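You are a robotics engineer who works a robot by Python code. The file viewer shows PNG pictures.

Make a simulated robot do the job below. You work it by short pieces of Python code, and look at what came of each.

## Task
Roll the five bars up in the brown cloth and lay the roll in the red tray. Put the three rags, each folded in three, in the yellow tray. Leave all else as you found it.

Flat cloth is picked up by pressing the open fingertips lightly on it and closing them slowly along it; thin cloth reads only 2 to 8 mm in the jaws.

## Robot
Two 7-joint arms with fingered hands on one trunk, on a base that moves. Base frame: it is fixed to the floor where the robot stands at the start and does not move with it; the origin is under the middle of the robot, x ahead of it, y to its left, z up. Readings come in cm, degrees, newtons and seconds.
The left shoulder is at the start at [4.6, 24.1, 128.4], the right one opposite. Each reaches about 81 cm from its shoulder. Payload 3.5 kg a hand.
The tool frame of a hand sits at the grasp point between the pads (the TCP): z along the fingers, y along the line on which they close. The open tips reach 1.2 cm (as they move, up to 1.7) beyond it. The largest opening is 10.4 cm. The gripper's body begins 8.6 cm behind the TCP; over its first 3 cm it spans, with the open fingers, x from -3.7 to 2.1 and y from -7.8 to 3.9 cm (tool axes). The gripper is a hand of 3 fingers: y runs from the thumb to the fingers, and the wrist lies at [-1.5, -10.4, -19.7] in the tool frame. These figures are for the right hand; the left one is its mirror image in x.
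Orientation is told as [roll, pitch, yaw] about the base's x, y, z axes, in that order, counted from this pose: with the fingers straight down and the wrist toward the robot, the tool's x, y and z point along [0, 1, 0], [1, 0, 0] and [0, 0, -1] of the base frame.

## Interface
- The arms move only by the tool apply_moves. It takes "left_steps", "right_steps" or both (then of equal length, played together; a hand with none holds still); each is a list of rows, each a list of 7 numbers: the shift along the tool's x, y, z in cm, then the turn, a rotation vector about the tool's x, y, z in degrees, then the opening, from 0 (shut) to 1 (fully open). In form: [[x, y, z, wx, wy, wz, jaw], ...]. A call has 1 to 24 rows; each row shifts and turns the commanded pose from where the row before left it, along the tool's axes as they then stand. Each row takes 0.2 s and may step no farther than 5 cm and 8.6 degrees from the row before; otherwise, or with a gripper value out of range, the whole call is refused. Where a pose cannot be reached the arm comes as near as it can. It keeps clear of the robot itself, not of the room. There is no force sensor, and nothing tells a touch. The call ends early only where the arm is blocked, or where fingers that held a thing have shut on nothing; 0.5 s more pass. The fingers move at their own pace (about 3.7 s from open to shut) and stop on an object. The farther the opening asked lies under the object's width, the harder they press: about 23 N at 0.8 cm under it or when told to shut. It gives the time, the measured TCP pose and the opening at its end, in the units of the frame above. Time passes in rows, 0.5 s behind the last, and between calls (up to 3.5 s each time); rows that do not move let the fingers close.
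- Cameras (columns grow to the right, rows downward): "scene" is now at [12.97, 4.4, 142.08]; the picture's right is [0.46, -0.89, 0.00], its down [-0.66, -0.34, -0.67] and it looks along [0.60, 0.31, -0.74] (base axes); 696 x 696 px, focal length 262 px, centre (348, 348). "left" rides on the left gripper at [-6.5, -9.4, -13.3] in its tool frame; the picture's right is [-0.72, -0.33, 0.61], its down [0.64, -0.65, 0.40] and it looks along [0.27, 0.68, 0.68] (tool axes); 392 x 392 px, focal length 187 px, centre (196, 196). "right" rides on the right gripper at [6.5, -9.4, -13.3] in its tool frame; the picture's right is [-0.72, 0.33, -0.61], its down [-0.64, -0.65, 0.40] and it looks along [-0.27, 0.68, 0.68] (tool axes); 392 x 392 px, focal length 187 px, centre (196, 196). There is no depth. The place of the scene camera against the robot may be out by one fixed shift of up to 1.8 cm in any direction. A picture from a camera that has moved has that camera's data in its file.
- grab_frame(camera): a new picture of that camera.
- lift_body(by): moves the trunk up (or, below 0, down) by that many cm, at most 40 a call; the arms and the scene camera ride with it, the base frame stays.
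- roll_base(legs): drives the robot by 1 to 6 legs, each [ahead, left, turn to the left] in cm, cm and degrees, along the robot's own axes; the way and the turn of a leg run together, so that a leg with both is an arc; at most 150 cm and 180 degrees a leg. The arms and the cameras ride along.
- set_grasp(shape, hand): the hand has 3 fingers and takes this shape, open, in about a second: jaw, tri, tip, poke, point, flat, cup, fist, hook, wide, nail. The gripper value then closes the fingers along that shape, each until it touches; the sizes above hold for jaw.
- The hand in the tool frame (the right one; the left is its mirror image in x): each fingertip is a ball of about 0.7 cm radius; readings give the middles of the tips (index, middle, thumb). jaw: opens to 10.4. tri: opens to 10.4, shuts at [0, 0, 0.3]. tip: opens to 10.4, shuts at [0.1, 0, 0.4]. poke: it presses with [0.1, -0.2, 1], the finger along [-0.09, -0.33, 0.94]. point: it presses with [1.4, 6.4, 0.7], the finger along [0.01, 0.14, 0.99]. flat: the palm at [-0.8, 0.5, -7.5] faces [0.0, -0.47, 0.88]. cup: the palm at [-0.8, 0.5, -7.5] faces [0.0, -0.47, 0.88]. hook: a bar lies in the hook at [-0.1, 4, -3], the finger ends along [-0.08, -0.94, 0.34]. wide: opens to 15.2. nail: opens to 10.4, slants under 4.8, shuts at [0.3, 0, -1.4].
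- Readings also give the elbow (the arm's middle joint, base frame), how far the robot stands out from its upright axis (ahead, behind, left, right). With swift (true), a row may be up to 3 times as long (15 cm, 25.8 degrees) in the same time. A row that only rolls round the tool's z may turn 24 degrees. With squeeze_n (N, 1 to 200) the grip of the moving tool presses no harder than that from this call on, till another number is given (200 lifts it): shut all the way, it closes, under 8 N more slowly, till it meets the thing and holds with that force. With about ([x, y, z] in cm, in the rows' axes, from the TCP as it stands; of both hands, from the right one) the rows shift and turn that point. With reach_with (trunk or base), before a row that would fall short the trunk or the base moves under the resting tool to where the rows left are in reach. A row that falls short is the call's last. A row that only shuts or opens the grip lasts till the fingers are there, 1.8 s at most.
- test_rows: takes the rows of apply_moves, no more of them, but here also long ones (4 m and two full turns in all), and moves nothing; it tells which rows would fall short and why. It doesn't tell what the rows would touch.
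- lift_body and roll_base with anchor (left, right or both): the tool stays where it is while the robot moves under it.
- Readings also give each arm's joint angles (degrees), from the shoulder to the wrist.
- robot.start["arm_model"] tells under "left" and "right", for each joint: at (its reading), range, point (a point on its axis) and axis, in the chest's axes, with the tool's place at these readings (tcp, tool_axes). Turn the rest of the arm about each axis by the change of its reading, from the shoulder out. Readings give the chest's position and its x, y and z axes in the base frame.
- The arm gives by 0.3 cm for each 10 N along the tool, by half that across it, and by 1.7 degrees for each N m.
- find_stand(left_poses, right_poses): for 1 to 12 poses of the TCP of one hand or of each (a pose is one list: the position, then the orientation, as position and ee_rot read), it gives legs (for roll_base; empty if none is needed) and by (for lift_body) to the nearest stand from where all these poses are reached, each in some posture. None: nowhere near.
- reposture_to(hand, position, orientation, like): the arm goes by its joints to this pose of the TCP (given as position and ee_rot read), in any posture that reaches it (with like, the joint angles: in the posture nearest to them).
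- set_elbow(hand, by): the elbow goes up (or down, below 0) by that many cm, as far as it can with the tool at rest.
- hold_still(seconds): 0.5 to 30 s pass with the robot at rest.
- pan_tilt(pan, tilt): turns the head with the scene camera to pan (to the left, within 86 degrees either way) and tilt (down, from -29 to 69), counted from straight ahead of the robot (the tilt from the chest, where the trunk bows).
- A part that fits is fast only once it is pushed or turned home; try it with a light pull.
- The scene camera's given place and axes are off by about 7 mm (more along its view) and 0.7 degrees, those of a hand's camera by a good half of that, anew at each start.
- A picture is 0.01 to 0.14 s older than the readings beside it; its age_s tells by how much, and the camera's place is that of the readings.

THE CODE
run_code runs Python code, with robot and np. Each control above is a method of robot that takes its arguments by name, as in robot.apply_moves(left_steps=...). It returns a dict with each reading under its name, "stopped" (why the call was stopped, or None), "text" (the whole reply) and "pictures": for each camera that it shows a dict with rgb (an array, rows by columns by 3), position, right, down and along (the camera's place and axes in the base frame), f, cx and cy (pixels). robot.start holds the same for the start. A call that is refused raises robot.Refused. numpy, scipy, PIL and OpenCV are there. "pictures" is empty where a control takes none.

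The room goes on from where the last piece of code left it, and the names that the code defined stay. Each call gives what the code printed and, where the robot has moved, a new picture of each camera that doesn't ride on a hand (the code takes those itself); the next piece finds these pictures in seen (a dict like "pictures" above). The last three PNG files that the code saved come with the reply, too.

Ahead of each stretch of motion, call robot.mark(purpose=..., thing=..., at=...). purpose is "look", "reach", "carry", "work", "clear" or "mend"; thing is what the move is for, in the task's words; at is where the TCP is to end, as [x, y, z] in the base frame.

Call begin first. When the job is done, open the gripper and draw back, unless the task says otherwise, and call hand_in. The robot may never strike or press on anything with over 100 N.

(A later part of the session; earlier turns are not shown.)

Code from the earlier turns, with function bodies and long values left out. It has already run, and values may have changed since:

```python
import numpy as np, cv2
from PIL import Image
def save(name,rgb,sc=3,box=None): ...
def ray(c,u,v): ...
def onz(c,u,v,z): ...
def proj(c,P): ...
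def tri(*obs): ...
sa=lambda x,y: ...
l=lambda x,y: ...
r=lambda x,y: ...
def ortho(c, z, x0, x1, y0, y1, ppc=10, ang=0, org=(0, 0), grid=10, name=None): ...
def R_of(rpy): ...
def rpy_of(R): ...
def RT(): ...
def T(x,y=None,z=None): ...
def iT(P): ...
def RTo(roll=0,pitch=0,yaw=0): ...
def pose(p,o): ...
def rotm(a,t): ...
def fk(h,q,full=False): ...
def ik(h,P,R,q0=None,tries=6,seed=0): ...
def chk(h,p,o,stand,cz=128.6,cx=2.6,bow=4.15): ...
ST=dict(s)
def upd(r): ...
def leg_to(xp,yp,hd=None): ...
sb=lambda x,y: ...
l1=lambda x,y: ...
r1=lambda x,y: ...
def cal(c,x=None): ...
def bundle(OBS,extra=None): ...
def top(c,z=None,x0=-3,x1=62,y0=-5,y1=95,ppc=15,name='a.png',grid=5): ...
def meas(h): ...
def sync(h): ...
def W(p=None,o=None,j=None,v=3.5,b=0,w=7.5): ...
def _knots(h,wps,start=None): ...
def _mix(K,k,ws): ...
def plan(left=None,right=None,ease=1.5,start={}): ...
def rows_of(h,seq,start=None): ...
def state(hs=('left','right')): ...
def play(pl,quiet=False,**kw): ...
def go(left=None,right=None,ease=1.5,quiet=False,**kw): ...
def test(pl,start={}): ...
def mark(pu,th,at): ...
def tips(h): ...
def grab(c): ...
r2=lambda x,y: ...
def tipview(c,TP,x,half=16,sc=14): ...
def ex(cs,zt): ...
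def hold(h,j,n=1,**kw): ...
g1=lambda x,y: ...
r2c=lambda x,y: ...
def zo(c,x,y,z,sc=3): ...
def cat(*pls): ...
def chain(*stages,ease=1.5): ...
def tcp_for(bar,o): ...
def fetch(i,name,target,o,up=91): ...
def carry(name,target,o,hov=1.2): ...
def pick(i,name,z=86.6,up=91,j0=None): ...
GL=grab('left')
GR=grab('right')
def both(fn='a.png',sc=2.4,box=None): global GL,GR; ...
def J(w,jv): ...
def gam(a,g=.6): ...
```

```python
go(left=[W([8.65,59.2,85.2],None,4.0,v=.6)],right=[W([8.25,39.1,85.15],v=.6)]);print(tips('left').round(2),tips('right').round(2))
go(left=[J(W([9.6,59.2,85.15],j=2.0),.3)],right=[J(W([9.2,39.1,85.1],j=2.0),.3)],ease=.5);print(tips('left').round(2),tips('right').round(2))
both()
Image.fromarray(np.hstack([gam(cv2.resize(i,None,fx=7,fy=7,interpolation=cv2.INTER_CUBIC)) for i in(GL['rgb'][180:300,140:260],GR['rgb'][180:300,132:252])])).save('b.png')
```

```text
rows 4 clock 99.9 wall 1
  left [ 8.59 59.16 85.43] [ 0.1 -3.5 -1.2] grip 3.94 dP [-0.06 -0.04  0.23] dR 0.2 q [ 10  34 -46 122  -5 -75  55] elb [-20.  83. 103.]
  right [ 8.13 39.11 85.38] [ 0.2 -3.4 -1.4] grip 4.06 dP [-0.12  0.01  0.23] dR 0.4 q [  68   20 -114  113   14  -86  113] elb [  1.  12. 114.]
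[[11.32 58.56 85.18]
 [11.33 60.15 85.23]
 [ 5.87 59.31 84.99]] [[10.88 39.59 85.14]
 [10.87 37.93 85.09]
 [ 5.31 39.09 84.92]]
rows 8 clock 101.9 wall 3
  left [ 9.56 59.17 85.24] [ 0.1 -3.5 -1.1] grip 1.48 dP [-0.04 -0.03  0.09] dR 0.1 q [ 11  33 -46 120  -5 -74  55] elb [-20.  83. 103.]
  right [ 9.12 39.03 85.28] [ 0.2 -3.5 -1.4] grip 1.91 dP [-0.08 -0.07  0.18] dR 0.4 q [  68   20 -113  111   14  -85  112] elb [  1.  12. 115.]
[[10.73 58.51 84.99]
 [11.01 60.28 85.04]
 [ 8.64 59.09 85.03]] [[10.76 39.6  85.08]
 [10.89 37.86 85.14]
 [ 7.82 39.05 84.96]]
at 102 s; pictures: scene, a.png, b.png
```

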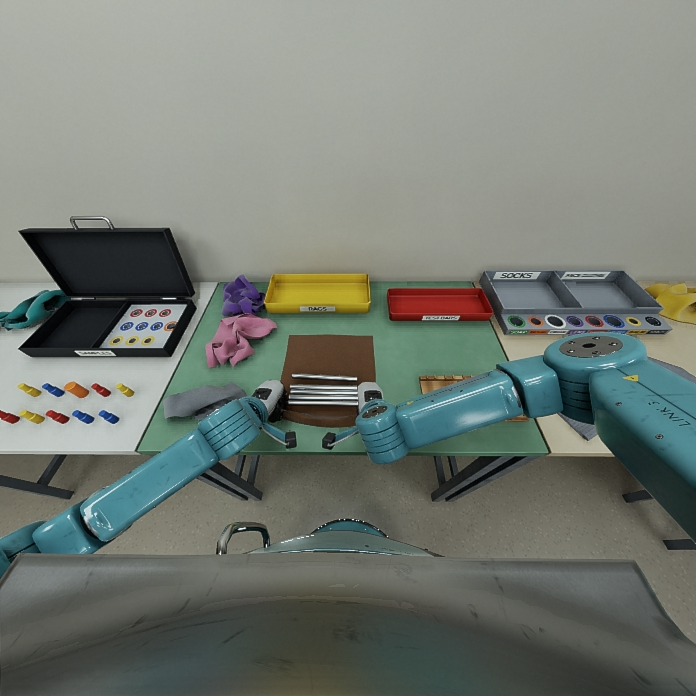

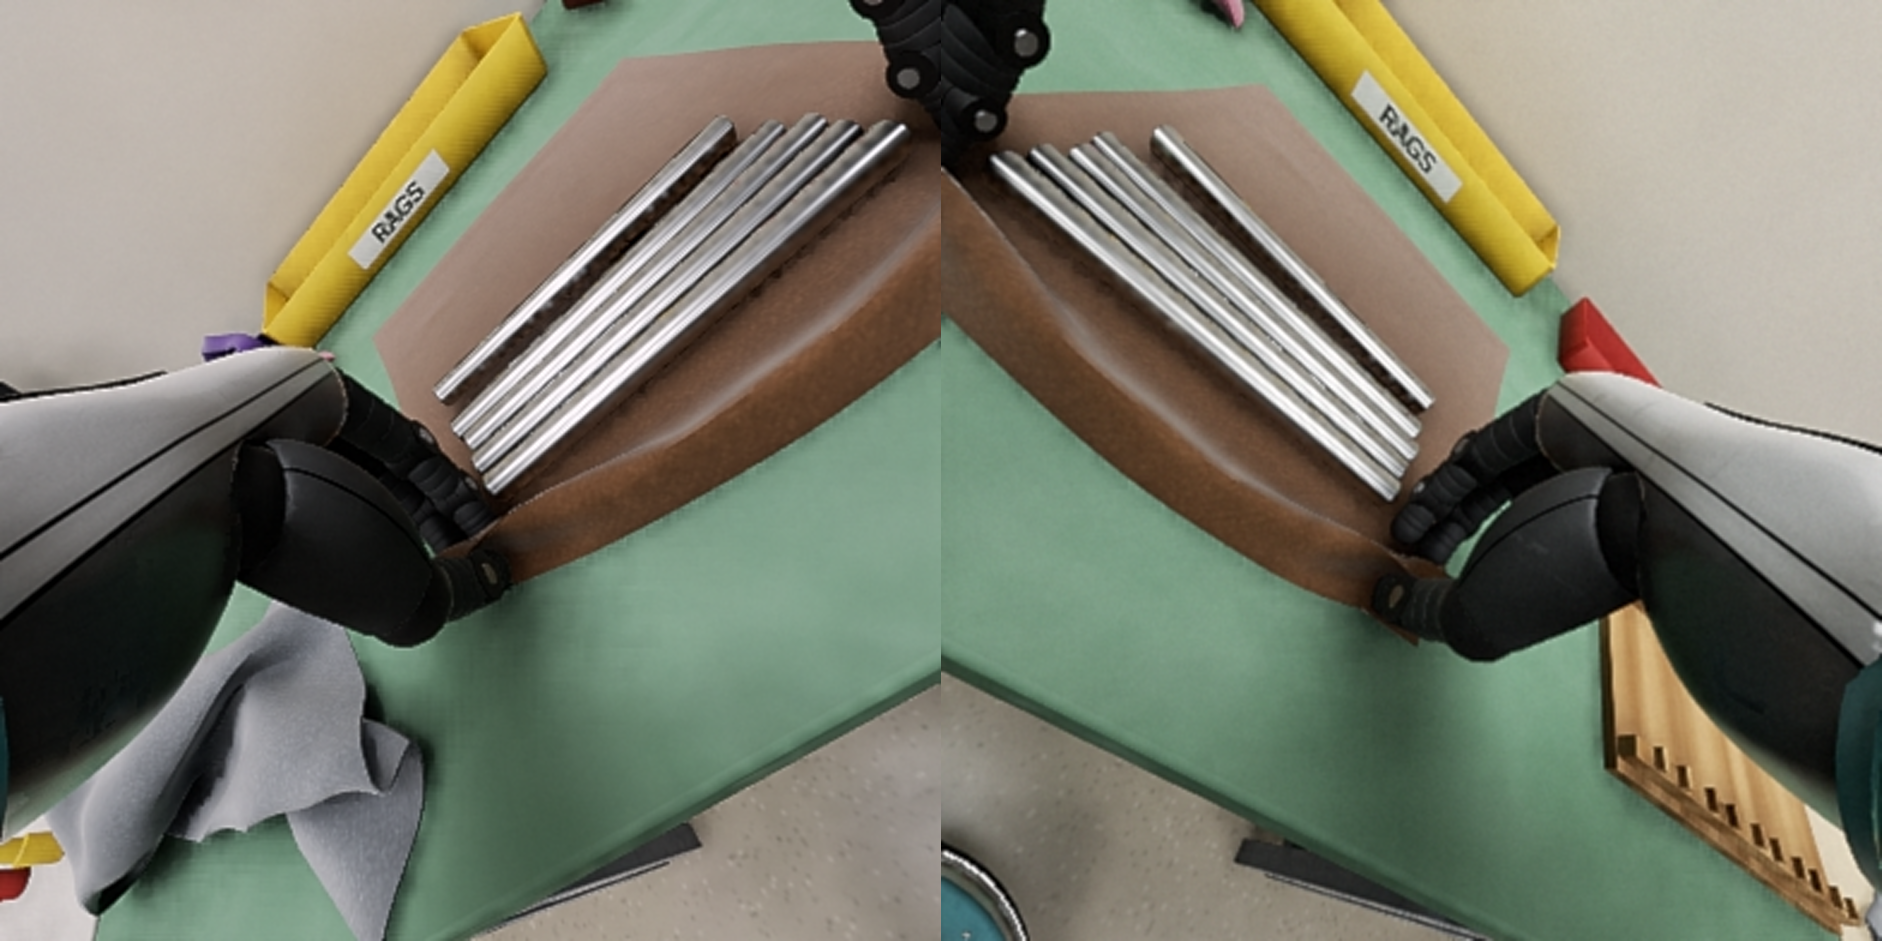

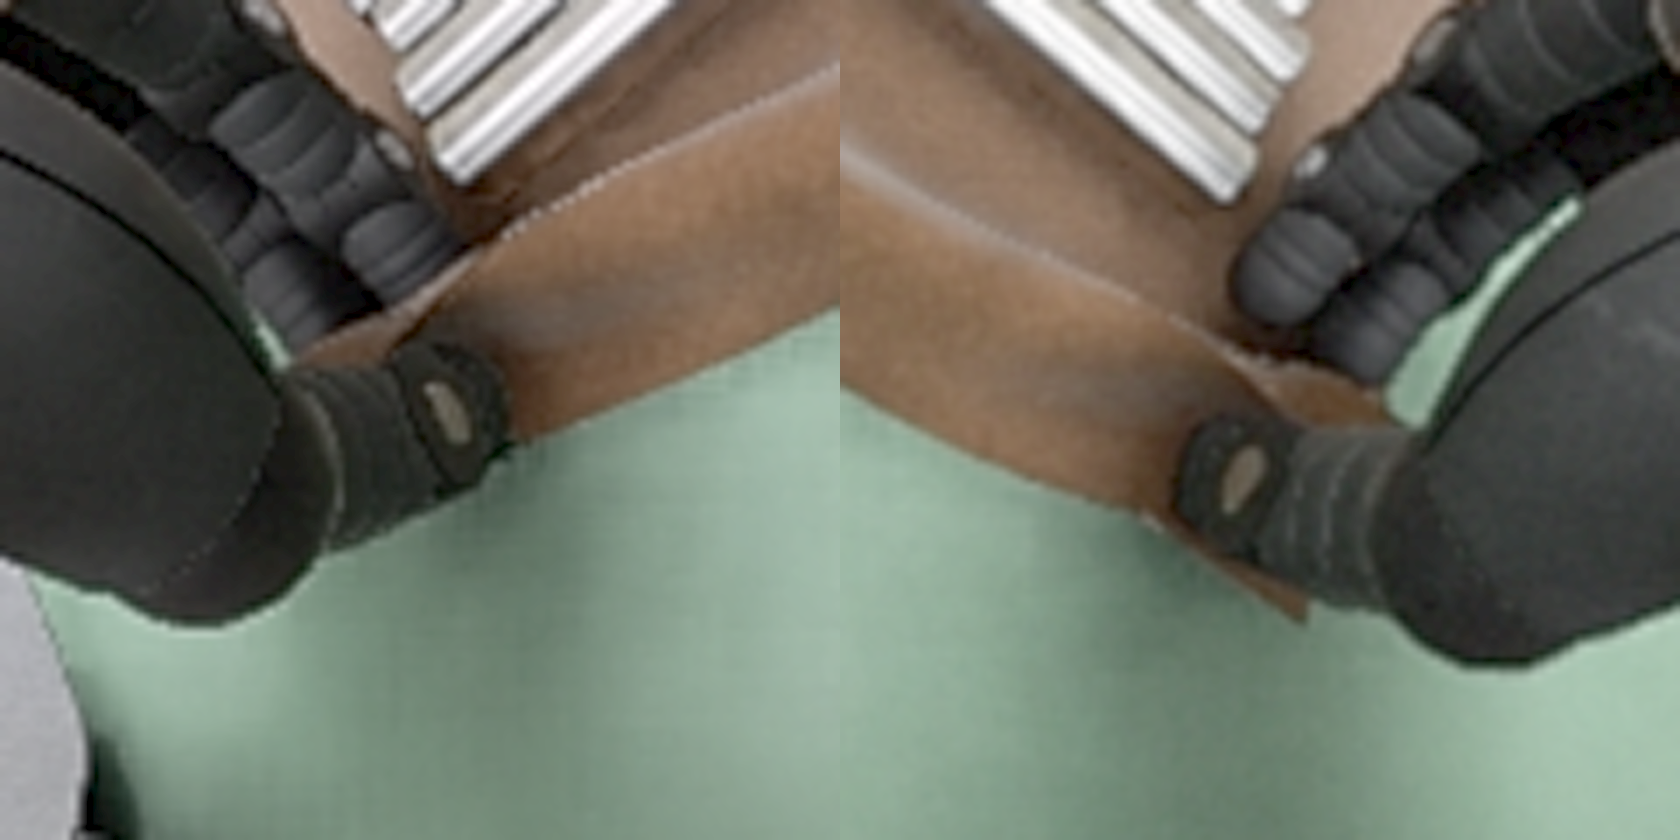

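```python
mark('work','brown cloth, near edge',[10.5,39.0,87.2])
play(chain(dict(left=[J(W([10.0,59.2,85.15],j=0),.4)],right=[J(W([9.7,39.1,85.15],j=0),.4)],ease=.5),dict(n=2,left=0,right=0)));print(ST['left_fingertips'],ST['right_fingertips'])
go(left=[W([10.8,59.3,87.2],[0,5,-1],v=.8)],right=[W([10.5,39.0,87.2],[0,5,-1],v=.8)]);print(ST['left_fingertips'],ST['right_fingertips'])
both()
```

```text
rows 8 clock 104.6 wall 8
  left [ 9.97 59.13 85.26] [ 0.1 -3.5 -1.1] grip 0.2 dP [-0.03 -0.07  0.11] dR 0.1 q [ 12  33 -46 120  -4 -74  54] elb [-19.  82. 102.]
  right [ 9.59 39.02 85.26] [ 0.2 -3.5 -1.4] grip 0.27 dP [-0.11 -0.08  0.11] dR 0.4 q [  68   20 -113  110   14  -84  112] elb [  1.  12. 115.]
[[-1.16, 0.48, 0.29], [1.14, 0.73, 0.32], [-0.09, -0.17, 0.15]] [[1.11, 0.63, 0.3], [-1.14, 0.57, 0.21], [0.02, -0.18, 0.02]]
rows 5 clock 106.0 wall 10
  left [10.83 59.13 87.26] [-0.   4.9 -1.1] grip 0.0 dP [ 0.03 -0.17  0.06] dR 0.1 q [ 19  31 -43 118   9 -84  49] elb [-16.  82. 103.]
  right [10.42 39.   87.28] [ 0.1  5.1 -1.2] grip 0.12 dP [-0.08 -0.    0.08] dR 0.3 q [  72   22 -108  110   29  -80  104] elb [  2.  11. 117.]
[[-0.89, 0.6, 0.42], [1.23, 0.9, 0.41], [0.11, -0.02, 0.06]] [[0.7, 0.63, 0.41], [-1.13, 0.72, 0.3], [-0.18, -0.19, 0.13]]
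at 106 s; pictures: scene, a.png
```

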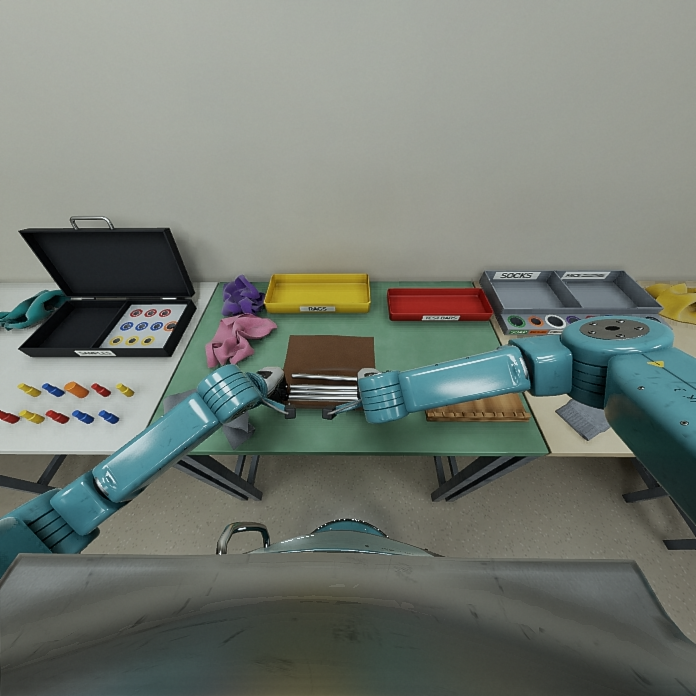

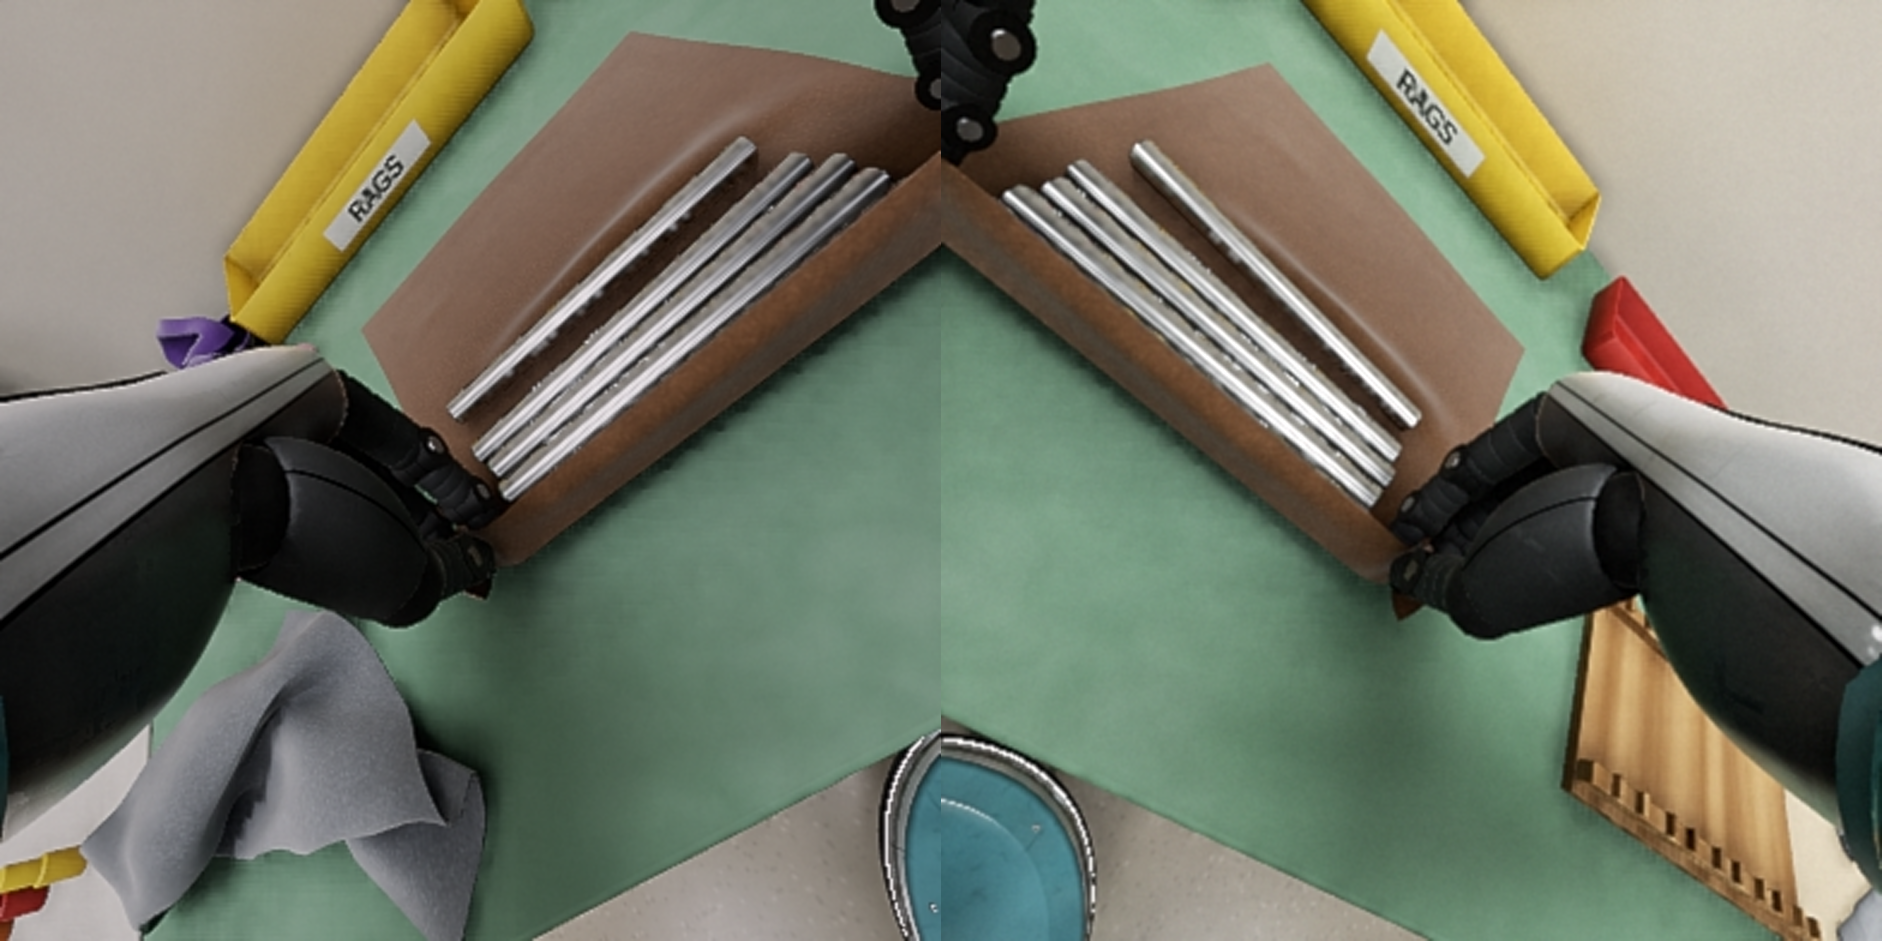

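```python
mark('work','brown cloth, first turn over the bars',[18,39.1,87.2])
go(left=[W([13,59.2,87.4],[0,12,-1],v=.9,b=1),W([18.2,59.2,87.2],[0,25,-1],v=.9)],right=[W([12.8,39.1,87.4],[0,12,-1],v=.9,b=1),W([18,39.1,87.2],[0,25,-1],v=.9)]);print(ST['left_fingertips'],ST['right_fingertips'])
both();S5=grab('scene');save('b.png',S5['rgb'],7,(240,310,410,440))
```

```text
rows 10 clock 108.5 wall 13
  left [18.14 59.12 87.27] [-0.1 24.9 -1.1] grip 0.0 dP [-0.06 -0.08  0.07] dR 0.1 q [ 39  19 -40  86  29 -92  35] elb [ -6.  76. 106.]
  right [17.88 39.12 87.32] [ 0.  24.9 -1.1] grip 0.12 dP [-0.12  0.02  0.12] dR 0.1 q [ 75  15 -99  77  63 -68  70] elb [  3.  15. 118.]
[[-0.72, 0.65, 0.36], [1.23, 0.9, 0.41], [0.11, -0.02, 0.06]] [[0.67, 0.8, 0.31], [-1.13, 0.72, 0.3], [-0.18, -0.19, 0.13]]
at 108 s; pictures: scene, a.png, b.png
```

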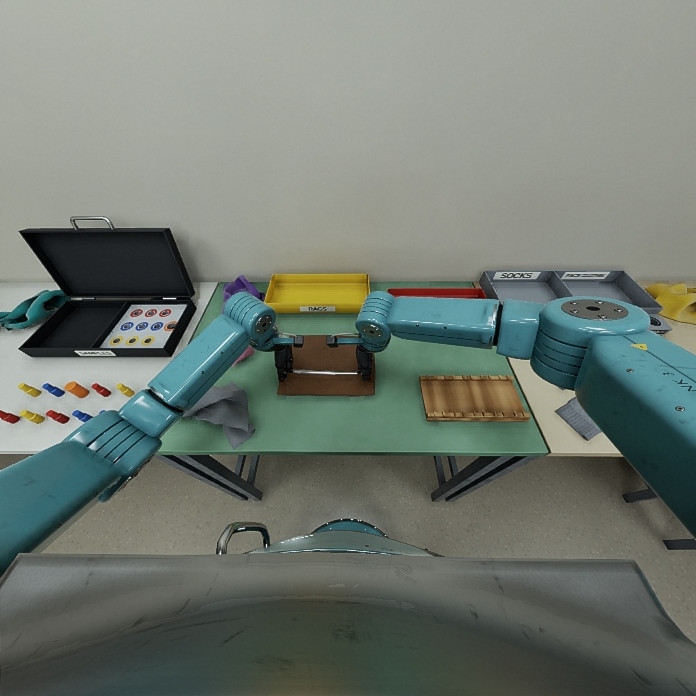

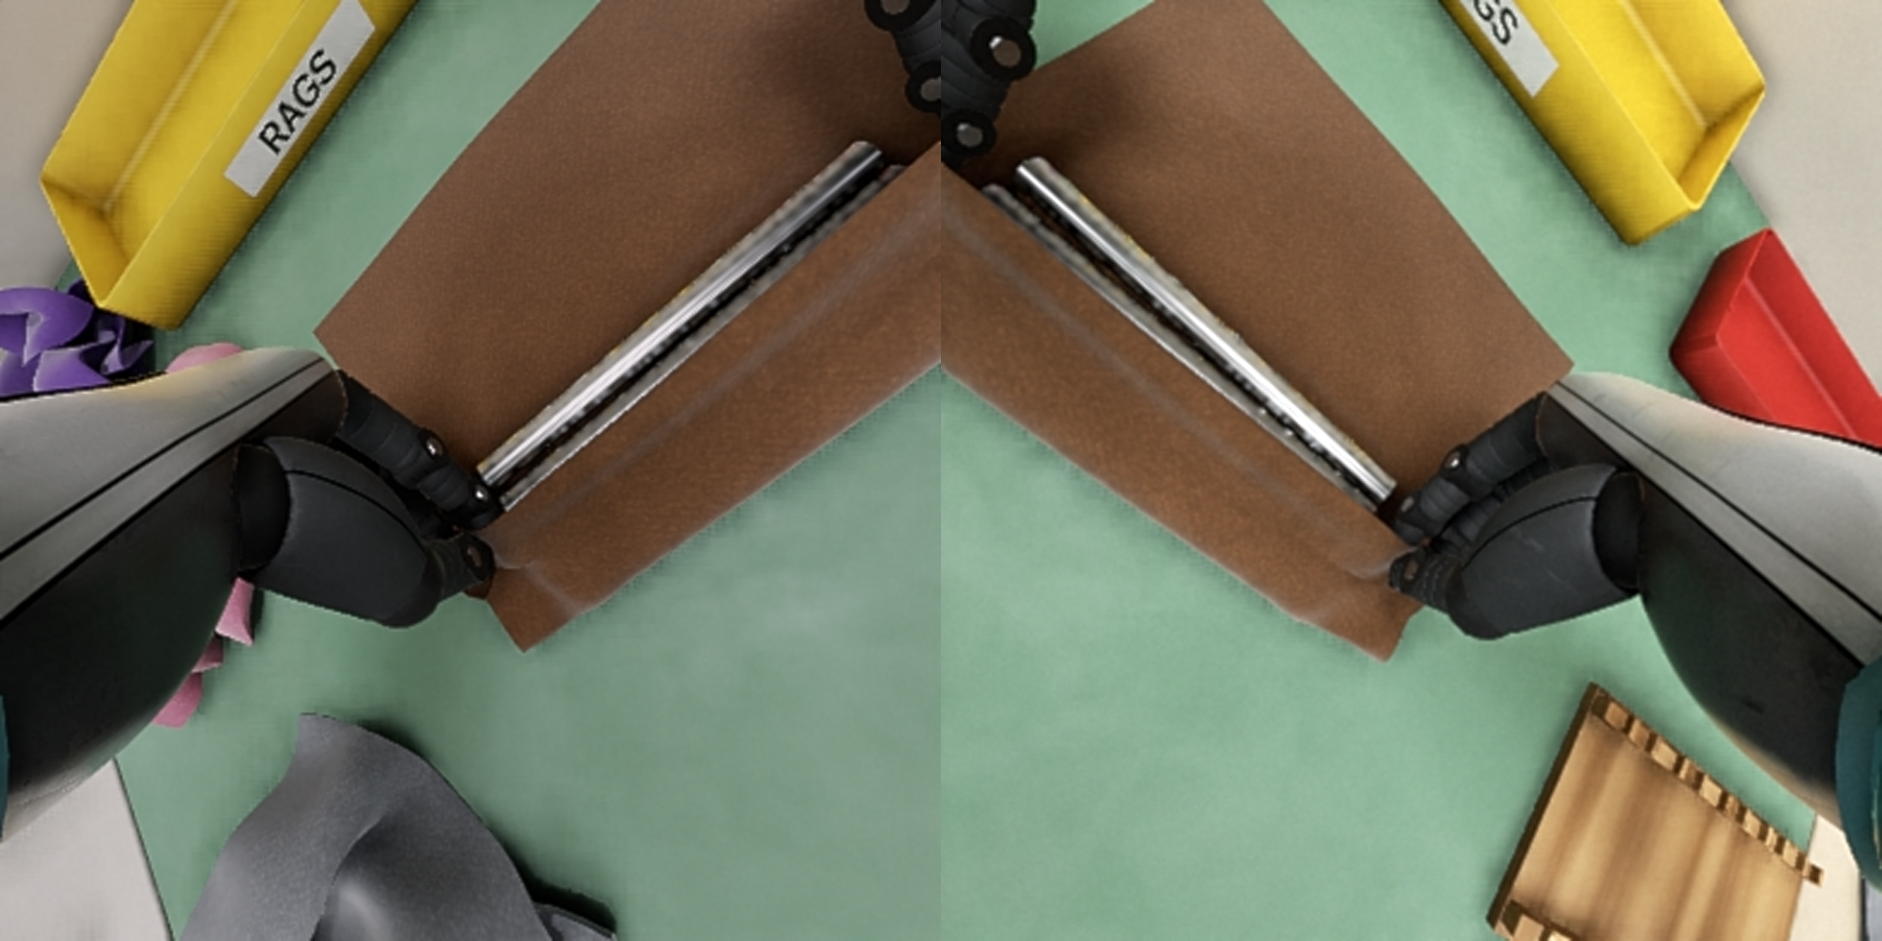

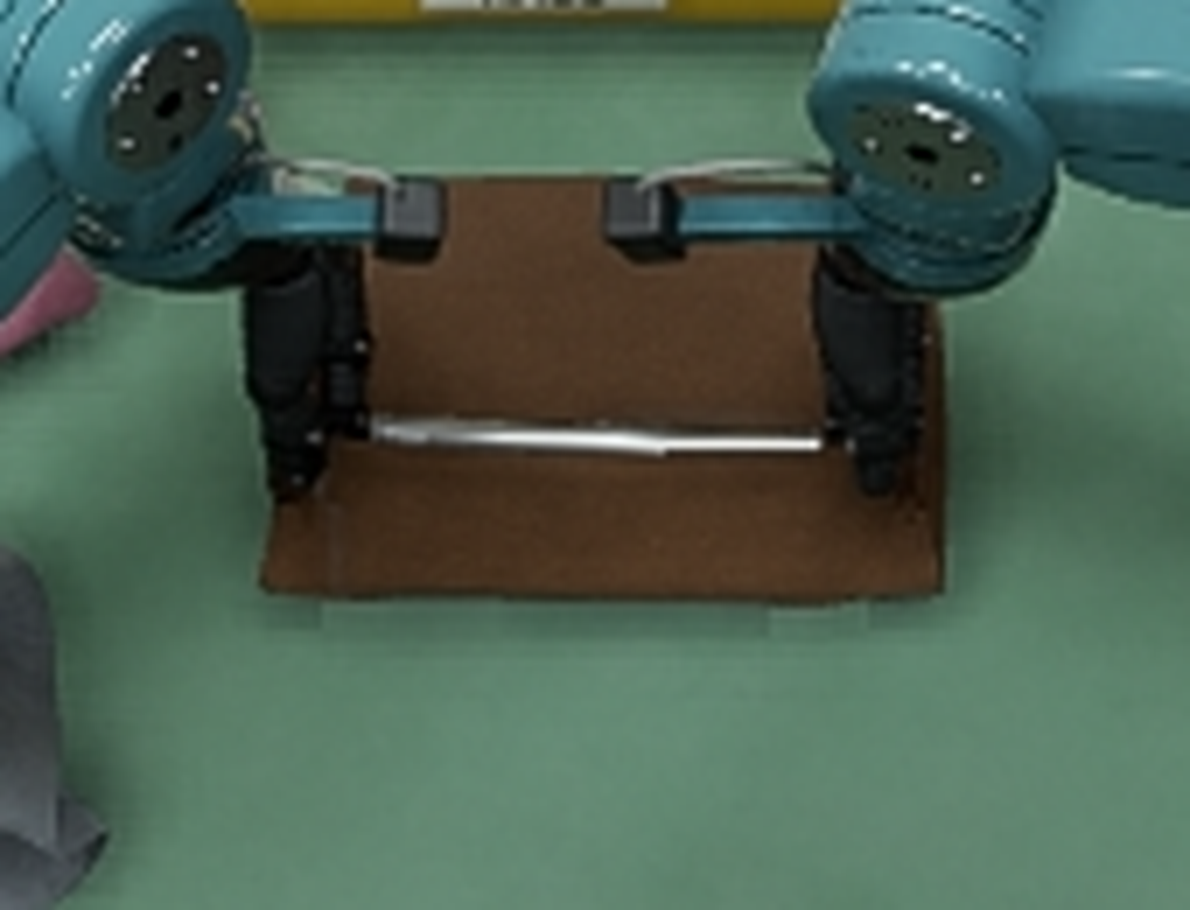

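```python
Image.fromarray(np.hstack([top(GL,85.2,10,36,48,64,36,None,1),top(GR,85.2,10,36,34,50,36,None,1)])).save('a.png')
top(S5,85.2,10,36,34,64,36,'b.png',1);
```

```text
at 108 s; pictures: a.png, b.png
```

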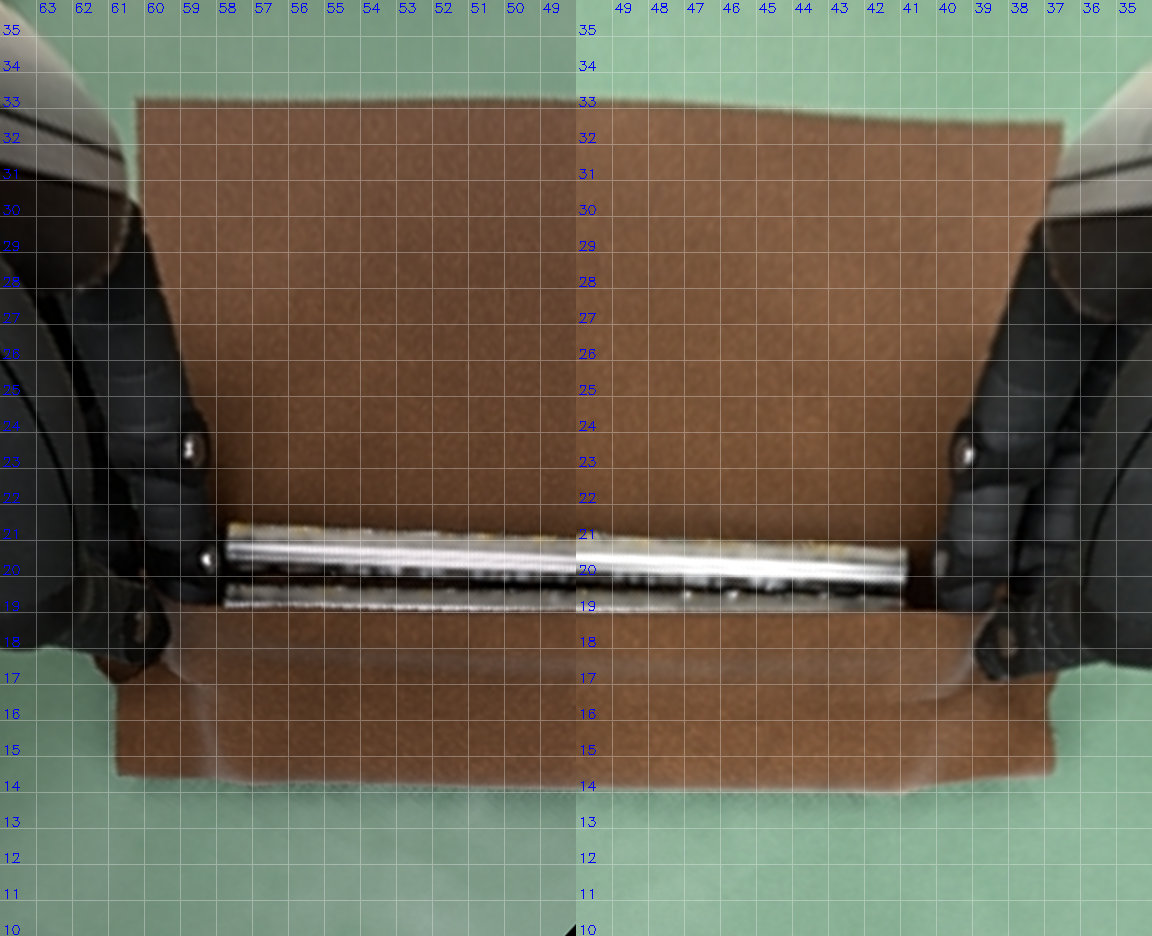

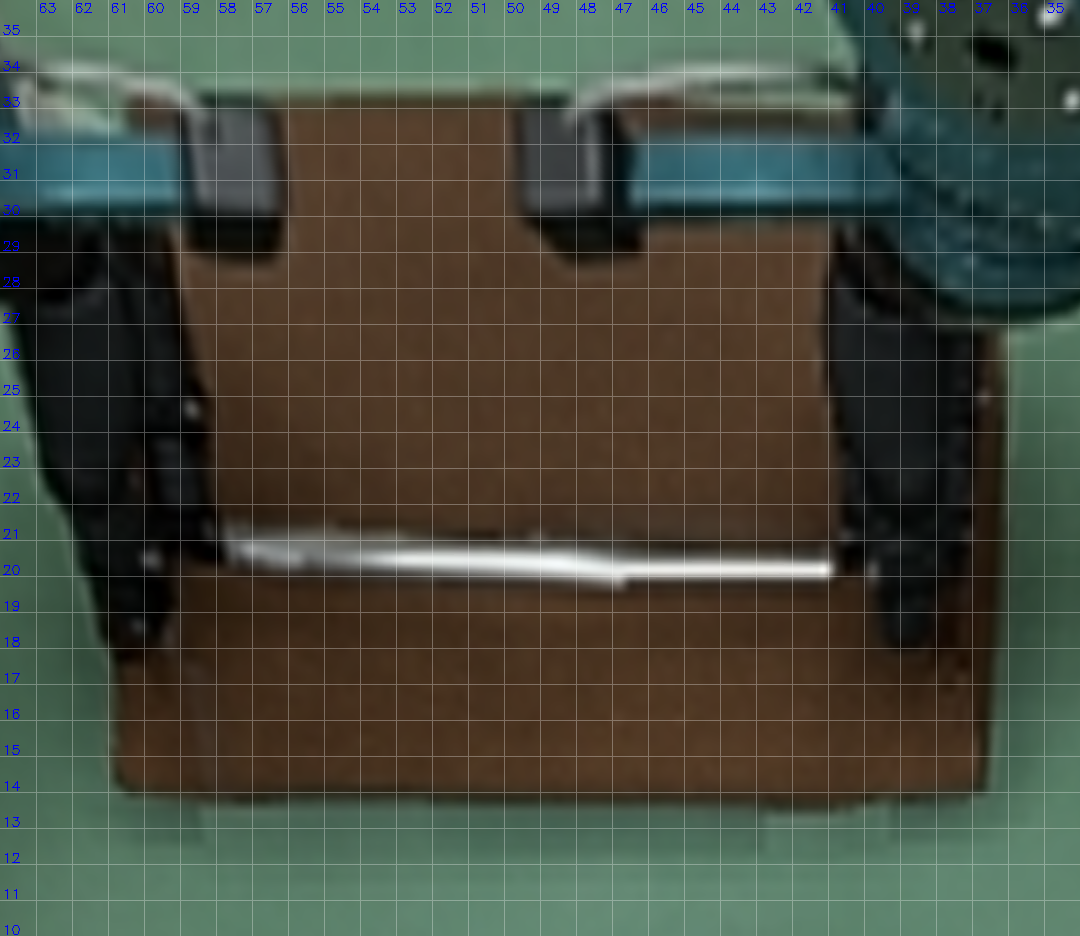

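```python
mark('work','brown cloth, first turn over the bars',[21.8,39.1,87.0])
pl=plan(left=[W([22.0,59.2,87.0],[0,42,-1],v=.9,w=5)],right=[W([21.8,39.1,87.0],[0,42,-1],v=.9,w=5)]);test(pl)
```

```text
6 rows: every row is in reach
left fingertips at the last pose, as now bent (base frame): [[59.7, 63.2, 86.4], [59.3, 65.2, 86.2], [59.2, 64.1, 87.1]]
right fingertips at the last pose, as now bent (base frame): [[65.1, 45.4, 86.4], [65.6, 43.7, 86.4], [64.9, 44.4, 87.2]]
at 108 s; pictures: scene
```

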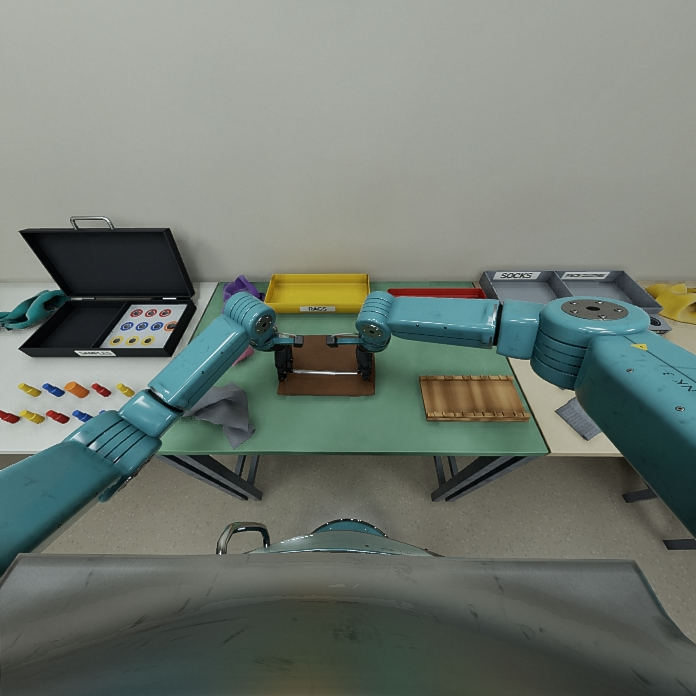

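```python
play(pl)
mark('clear','brown cloth',[23,38.5,89])
go(left=[W([23.0,59.3,87.6],[0,38,-1],3.0,v=.8,b=.5),W([23.5,60,90],[0,25,-1],4.5,v=1)],right=[W([22.8,39.0,87.6],[0,38,-1],3.0,v=.8,b=.5),W([23.3,38.3,90],[0,25,-1],4.5,v=1)])
both();S5=grab('scene');save('b.png',S5['rgb'],7,(240,310,410,440))
Image.fromarray(np.hstack([top(GL,85.2,10,36,48,64,36,None,1),top(GR,85.2,10,36,34,50,36,None,1)])).save('c.png')
```

```text
rows 6 clock 110.4 wall 11
  left [21.96 59.08 87.1 ] [ 0.1 42.  -0.9] grip 0.0 dP [-0.04 -0.12  0.1 ] dR 0.1 q [ 58   5 -40  41  36 -92  20] elb [  1.  69. 113.]
  right [21.57 39.04 87.12] [ 0.2 42.  -0.9] grip 0.12 dP [-0.23 -0.06  0.12] dR 0.2 q [ 73 -11 -90  14  83 -76  26] elb [  2.  28. 118.]
rows 10 clock 112.9 wall 6
  left [23.42 59.97 90.02] [ 0.2 25.2 -0.9] grip 4.41 dP [-0.08 -0.03  0.02] dR 0.3 q [ 50  16 -40  72  32 -91  30] elb [ -2.  74. 109.]
  right [23.19 38.21 90.17] [-0.2 24.8 -1.1] grip 4.29 dP [-0.11 -0.09  0.17] dR 0.3 q [ 79  11 -98  63  70 -68  59] elb [  4.  17. 120.]
at 113 s; pictures: scene, a.png, b.png, c.png
```

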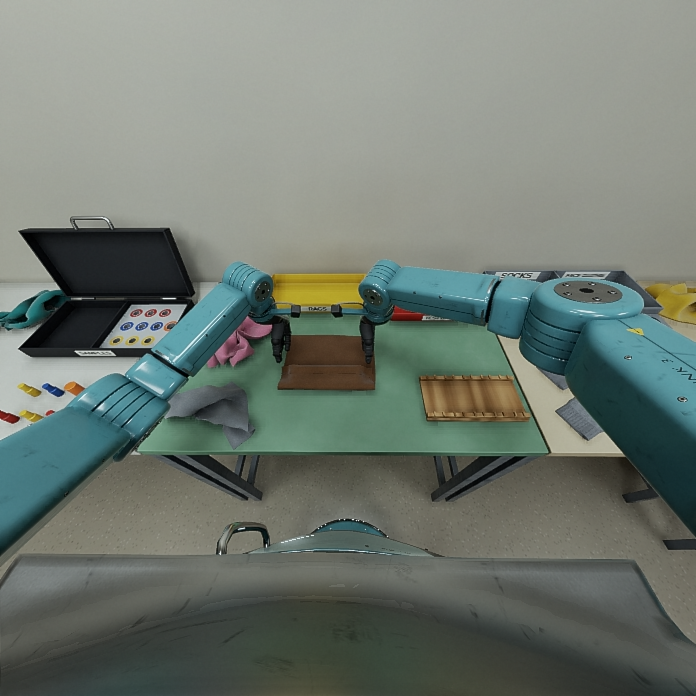

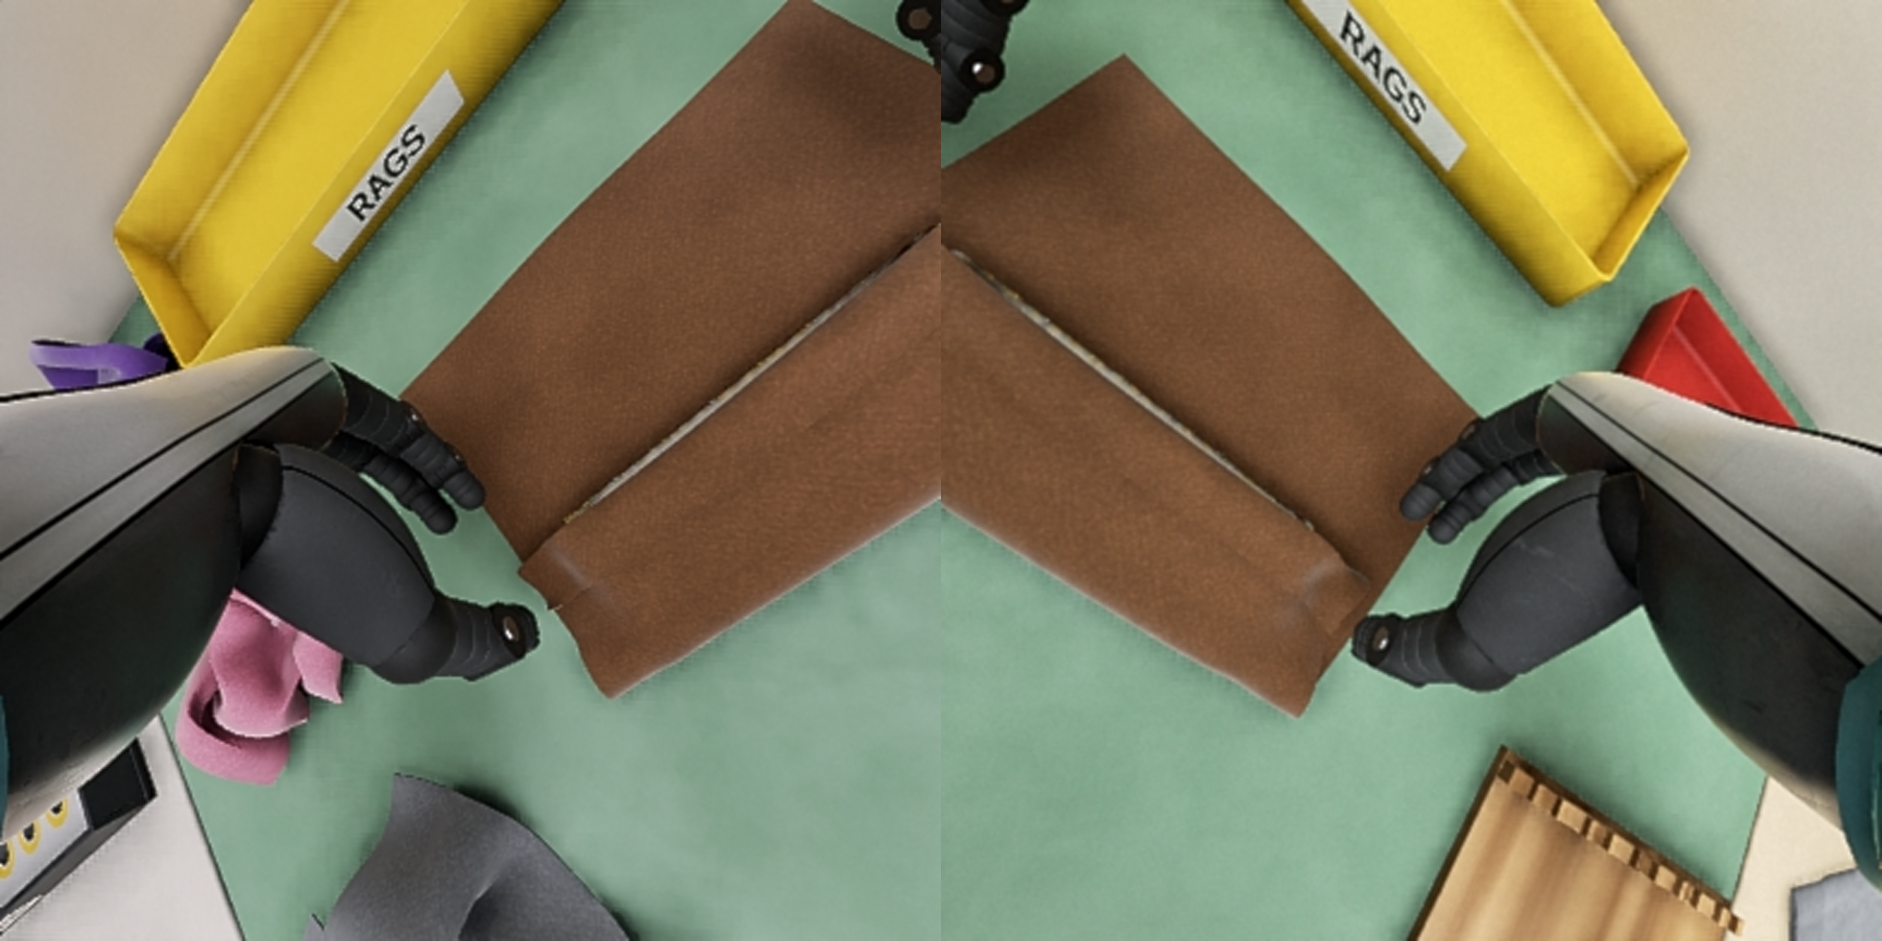

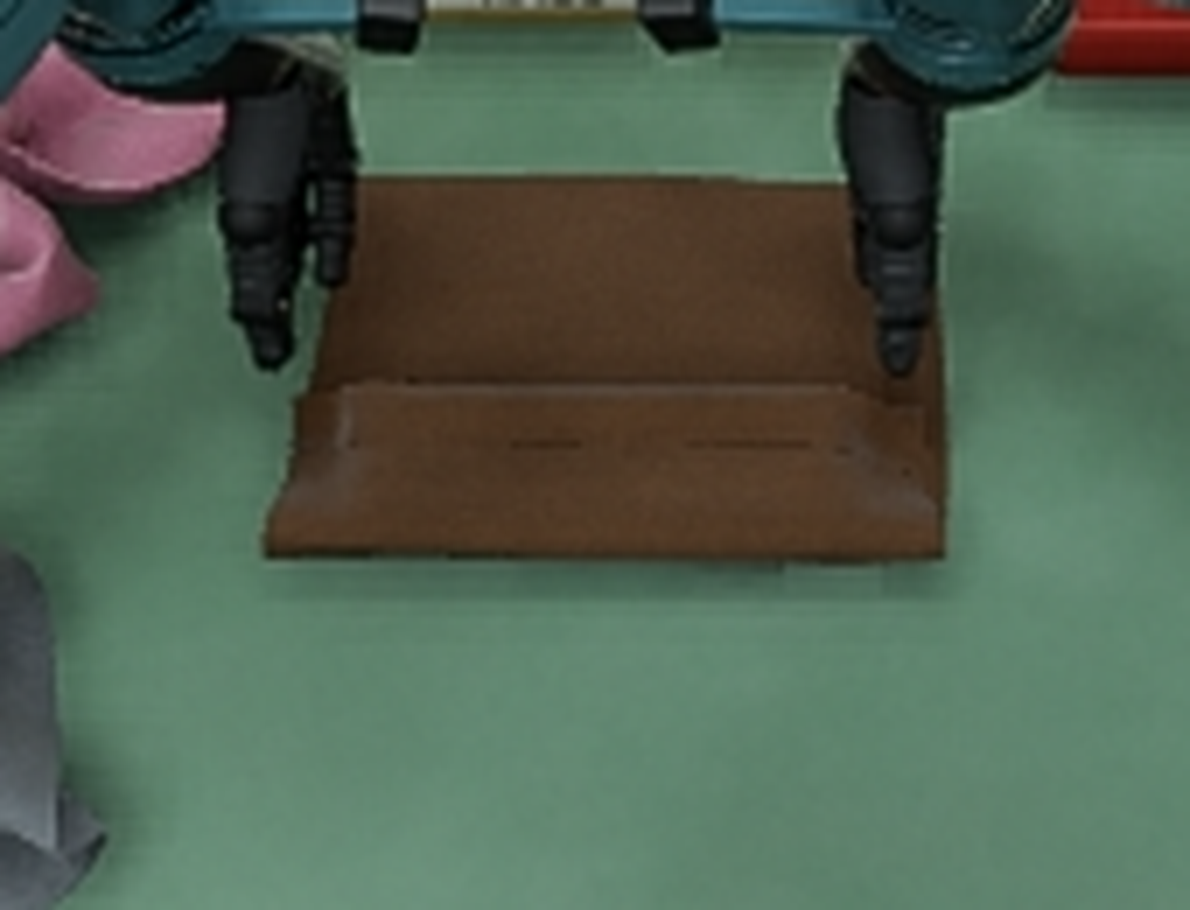

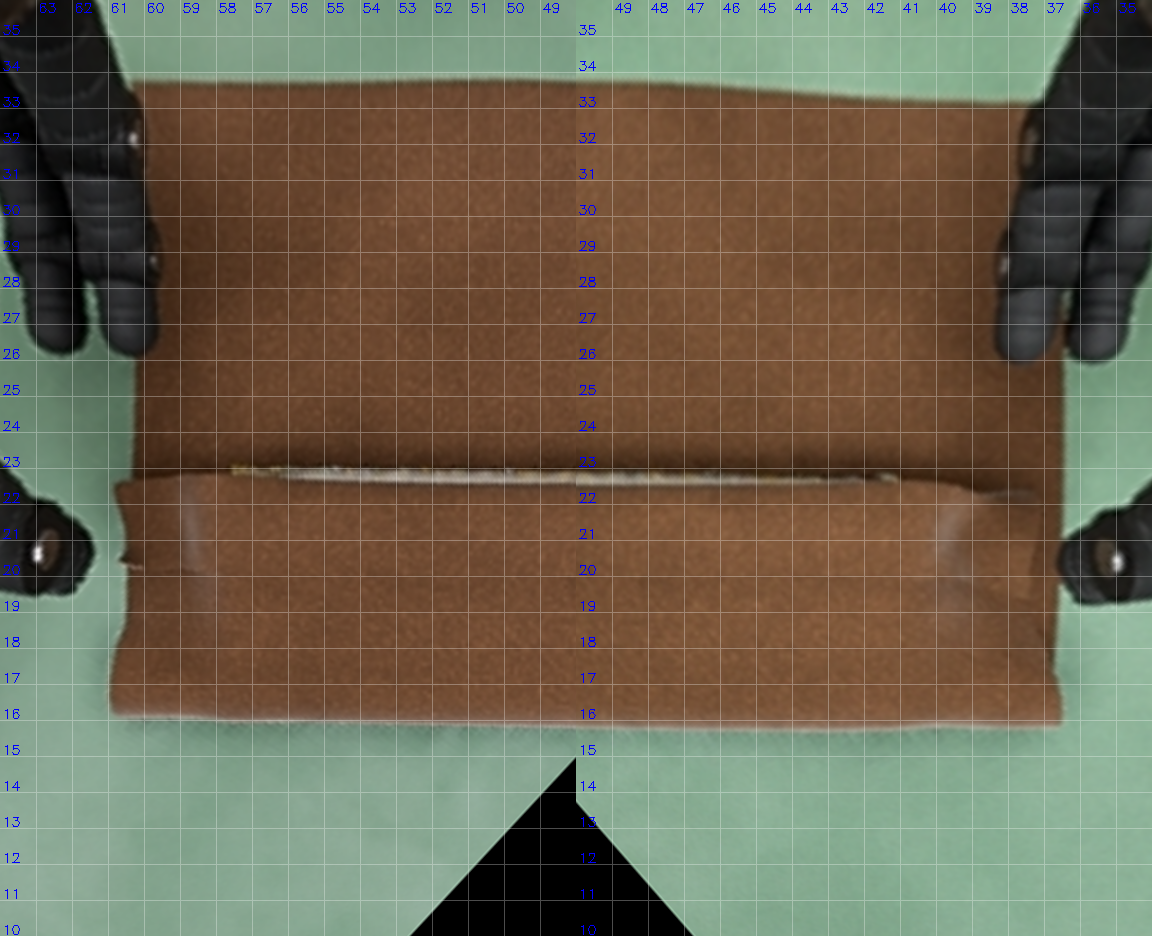

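```python
def tipofs(j,which):  # tool-frame middle of the finger pair or of the thumb at opening j
    return np.array([0,(j+1.4)/2,.38]) if which=='f' else np.array([0,-(j+1.4)/2-.05,.27])
def at_tip(p,o,j,which='f'): return np.array(p,float)-R_of(o)@tipofs(j,which)
o=[0,18,-1];j=3.0
mark('work','brown cloth, hem of the flap',at_tip([25.2,38.2,85],o,j))
go(left=[W(at_tip([20.8,59.6,87.5],o,j),o,j,v=1.5,b=.8),W(at_tip([20.8,59.6,85.1],o,j),v=.8)],right=[W(at_tip([20.5,38.9,87.5],o,j),o,j,v=1.5,b=.8),W(at_tip([20.5,38.9,85.1],o,j),v=.8)])
print(tips('left').round(2),tips('right').round(2));both()
```

```text
rows 8 clock 114.8 wall 2
  left [18.81 59.59 86.26] [ 0.1 18.1 -1. ] grip 2.92 dP [-0.01 -0.04  0.12] dR 0.1 q [ 36  22 -42  90  25 -86  37] elb [ -8.  77. 105.]
  right [18.39 38.87 86.27] [-0.1 18.2 -1. ] grip 2.92 dP [-0.13 -0.07  0.13] dR 0.2 q [  76   16 -104   81   55  -65   79] elb [  3.  14. 119.]
[[20.8  58.91 85.18]
 [20.75 60.66 85.11]
 [16.58 59.71 86.7 ]] [[20.38 39.42 85.18]
 [20.36 37.71 85.21]
 [16.13 38.9  86.72]]
at 115 s; pictures: scene, a.png
```

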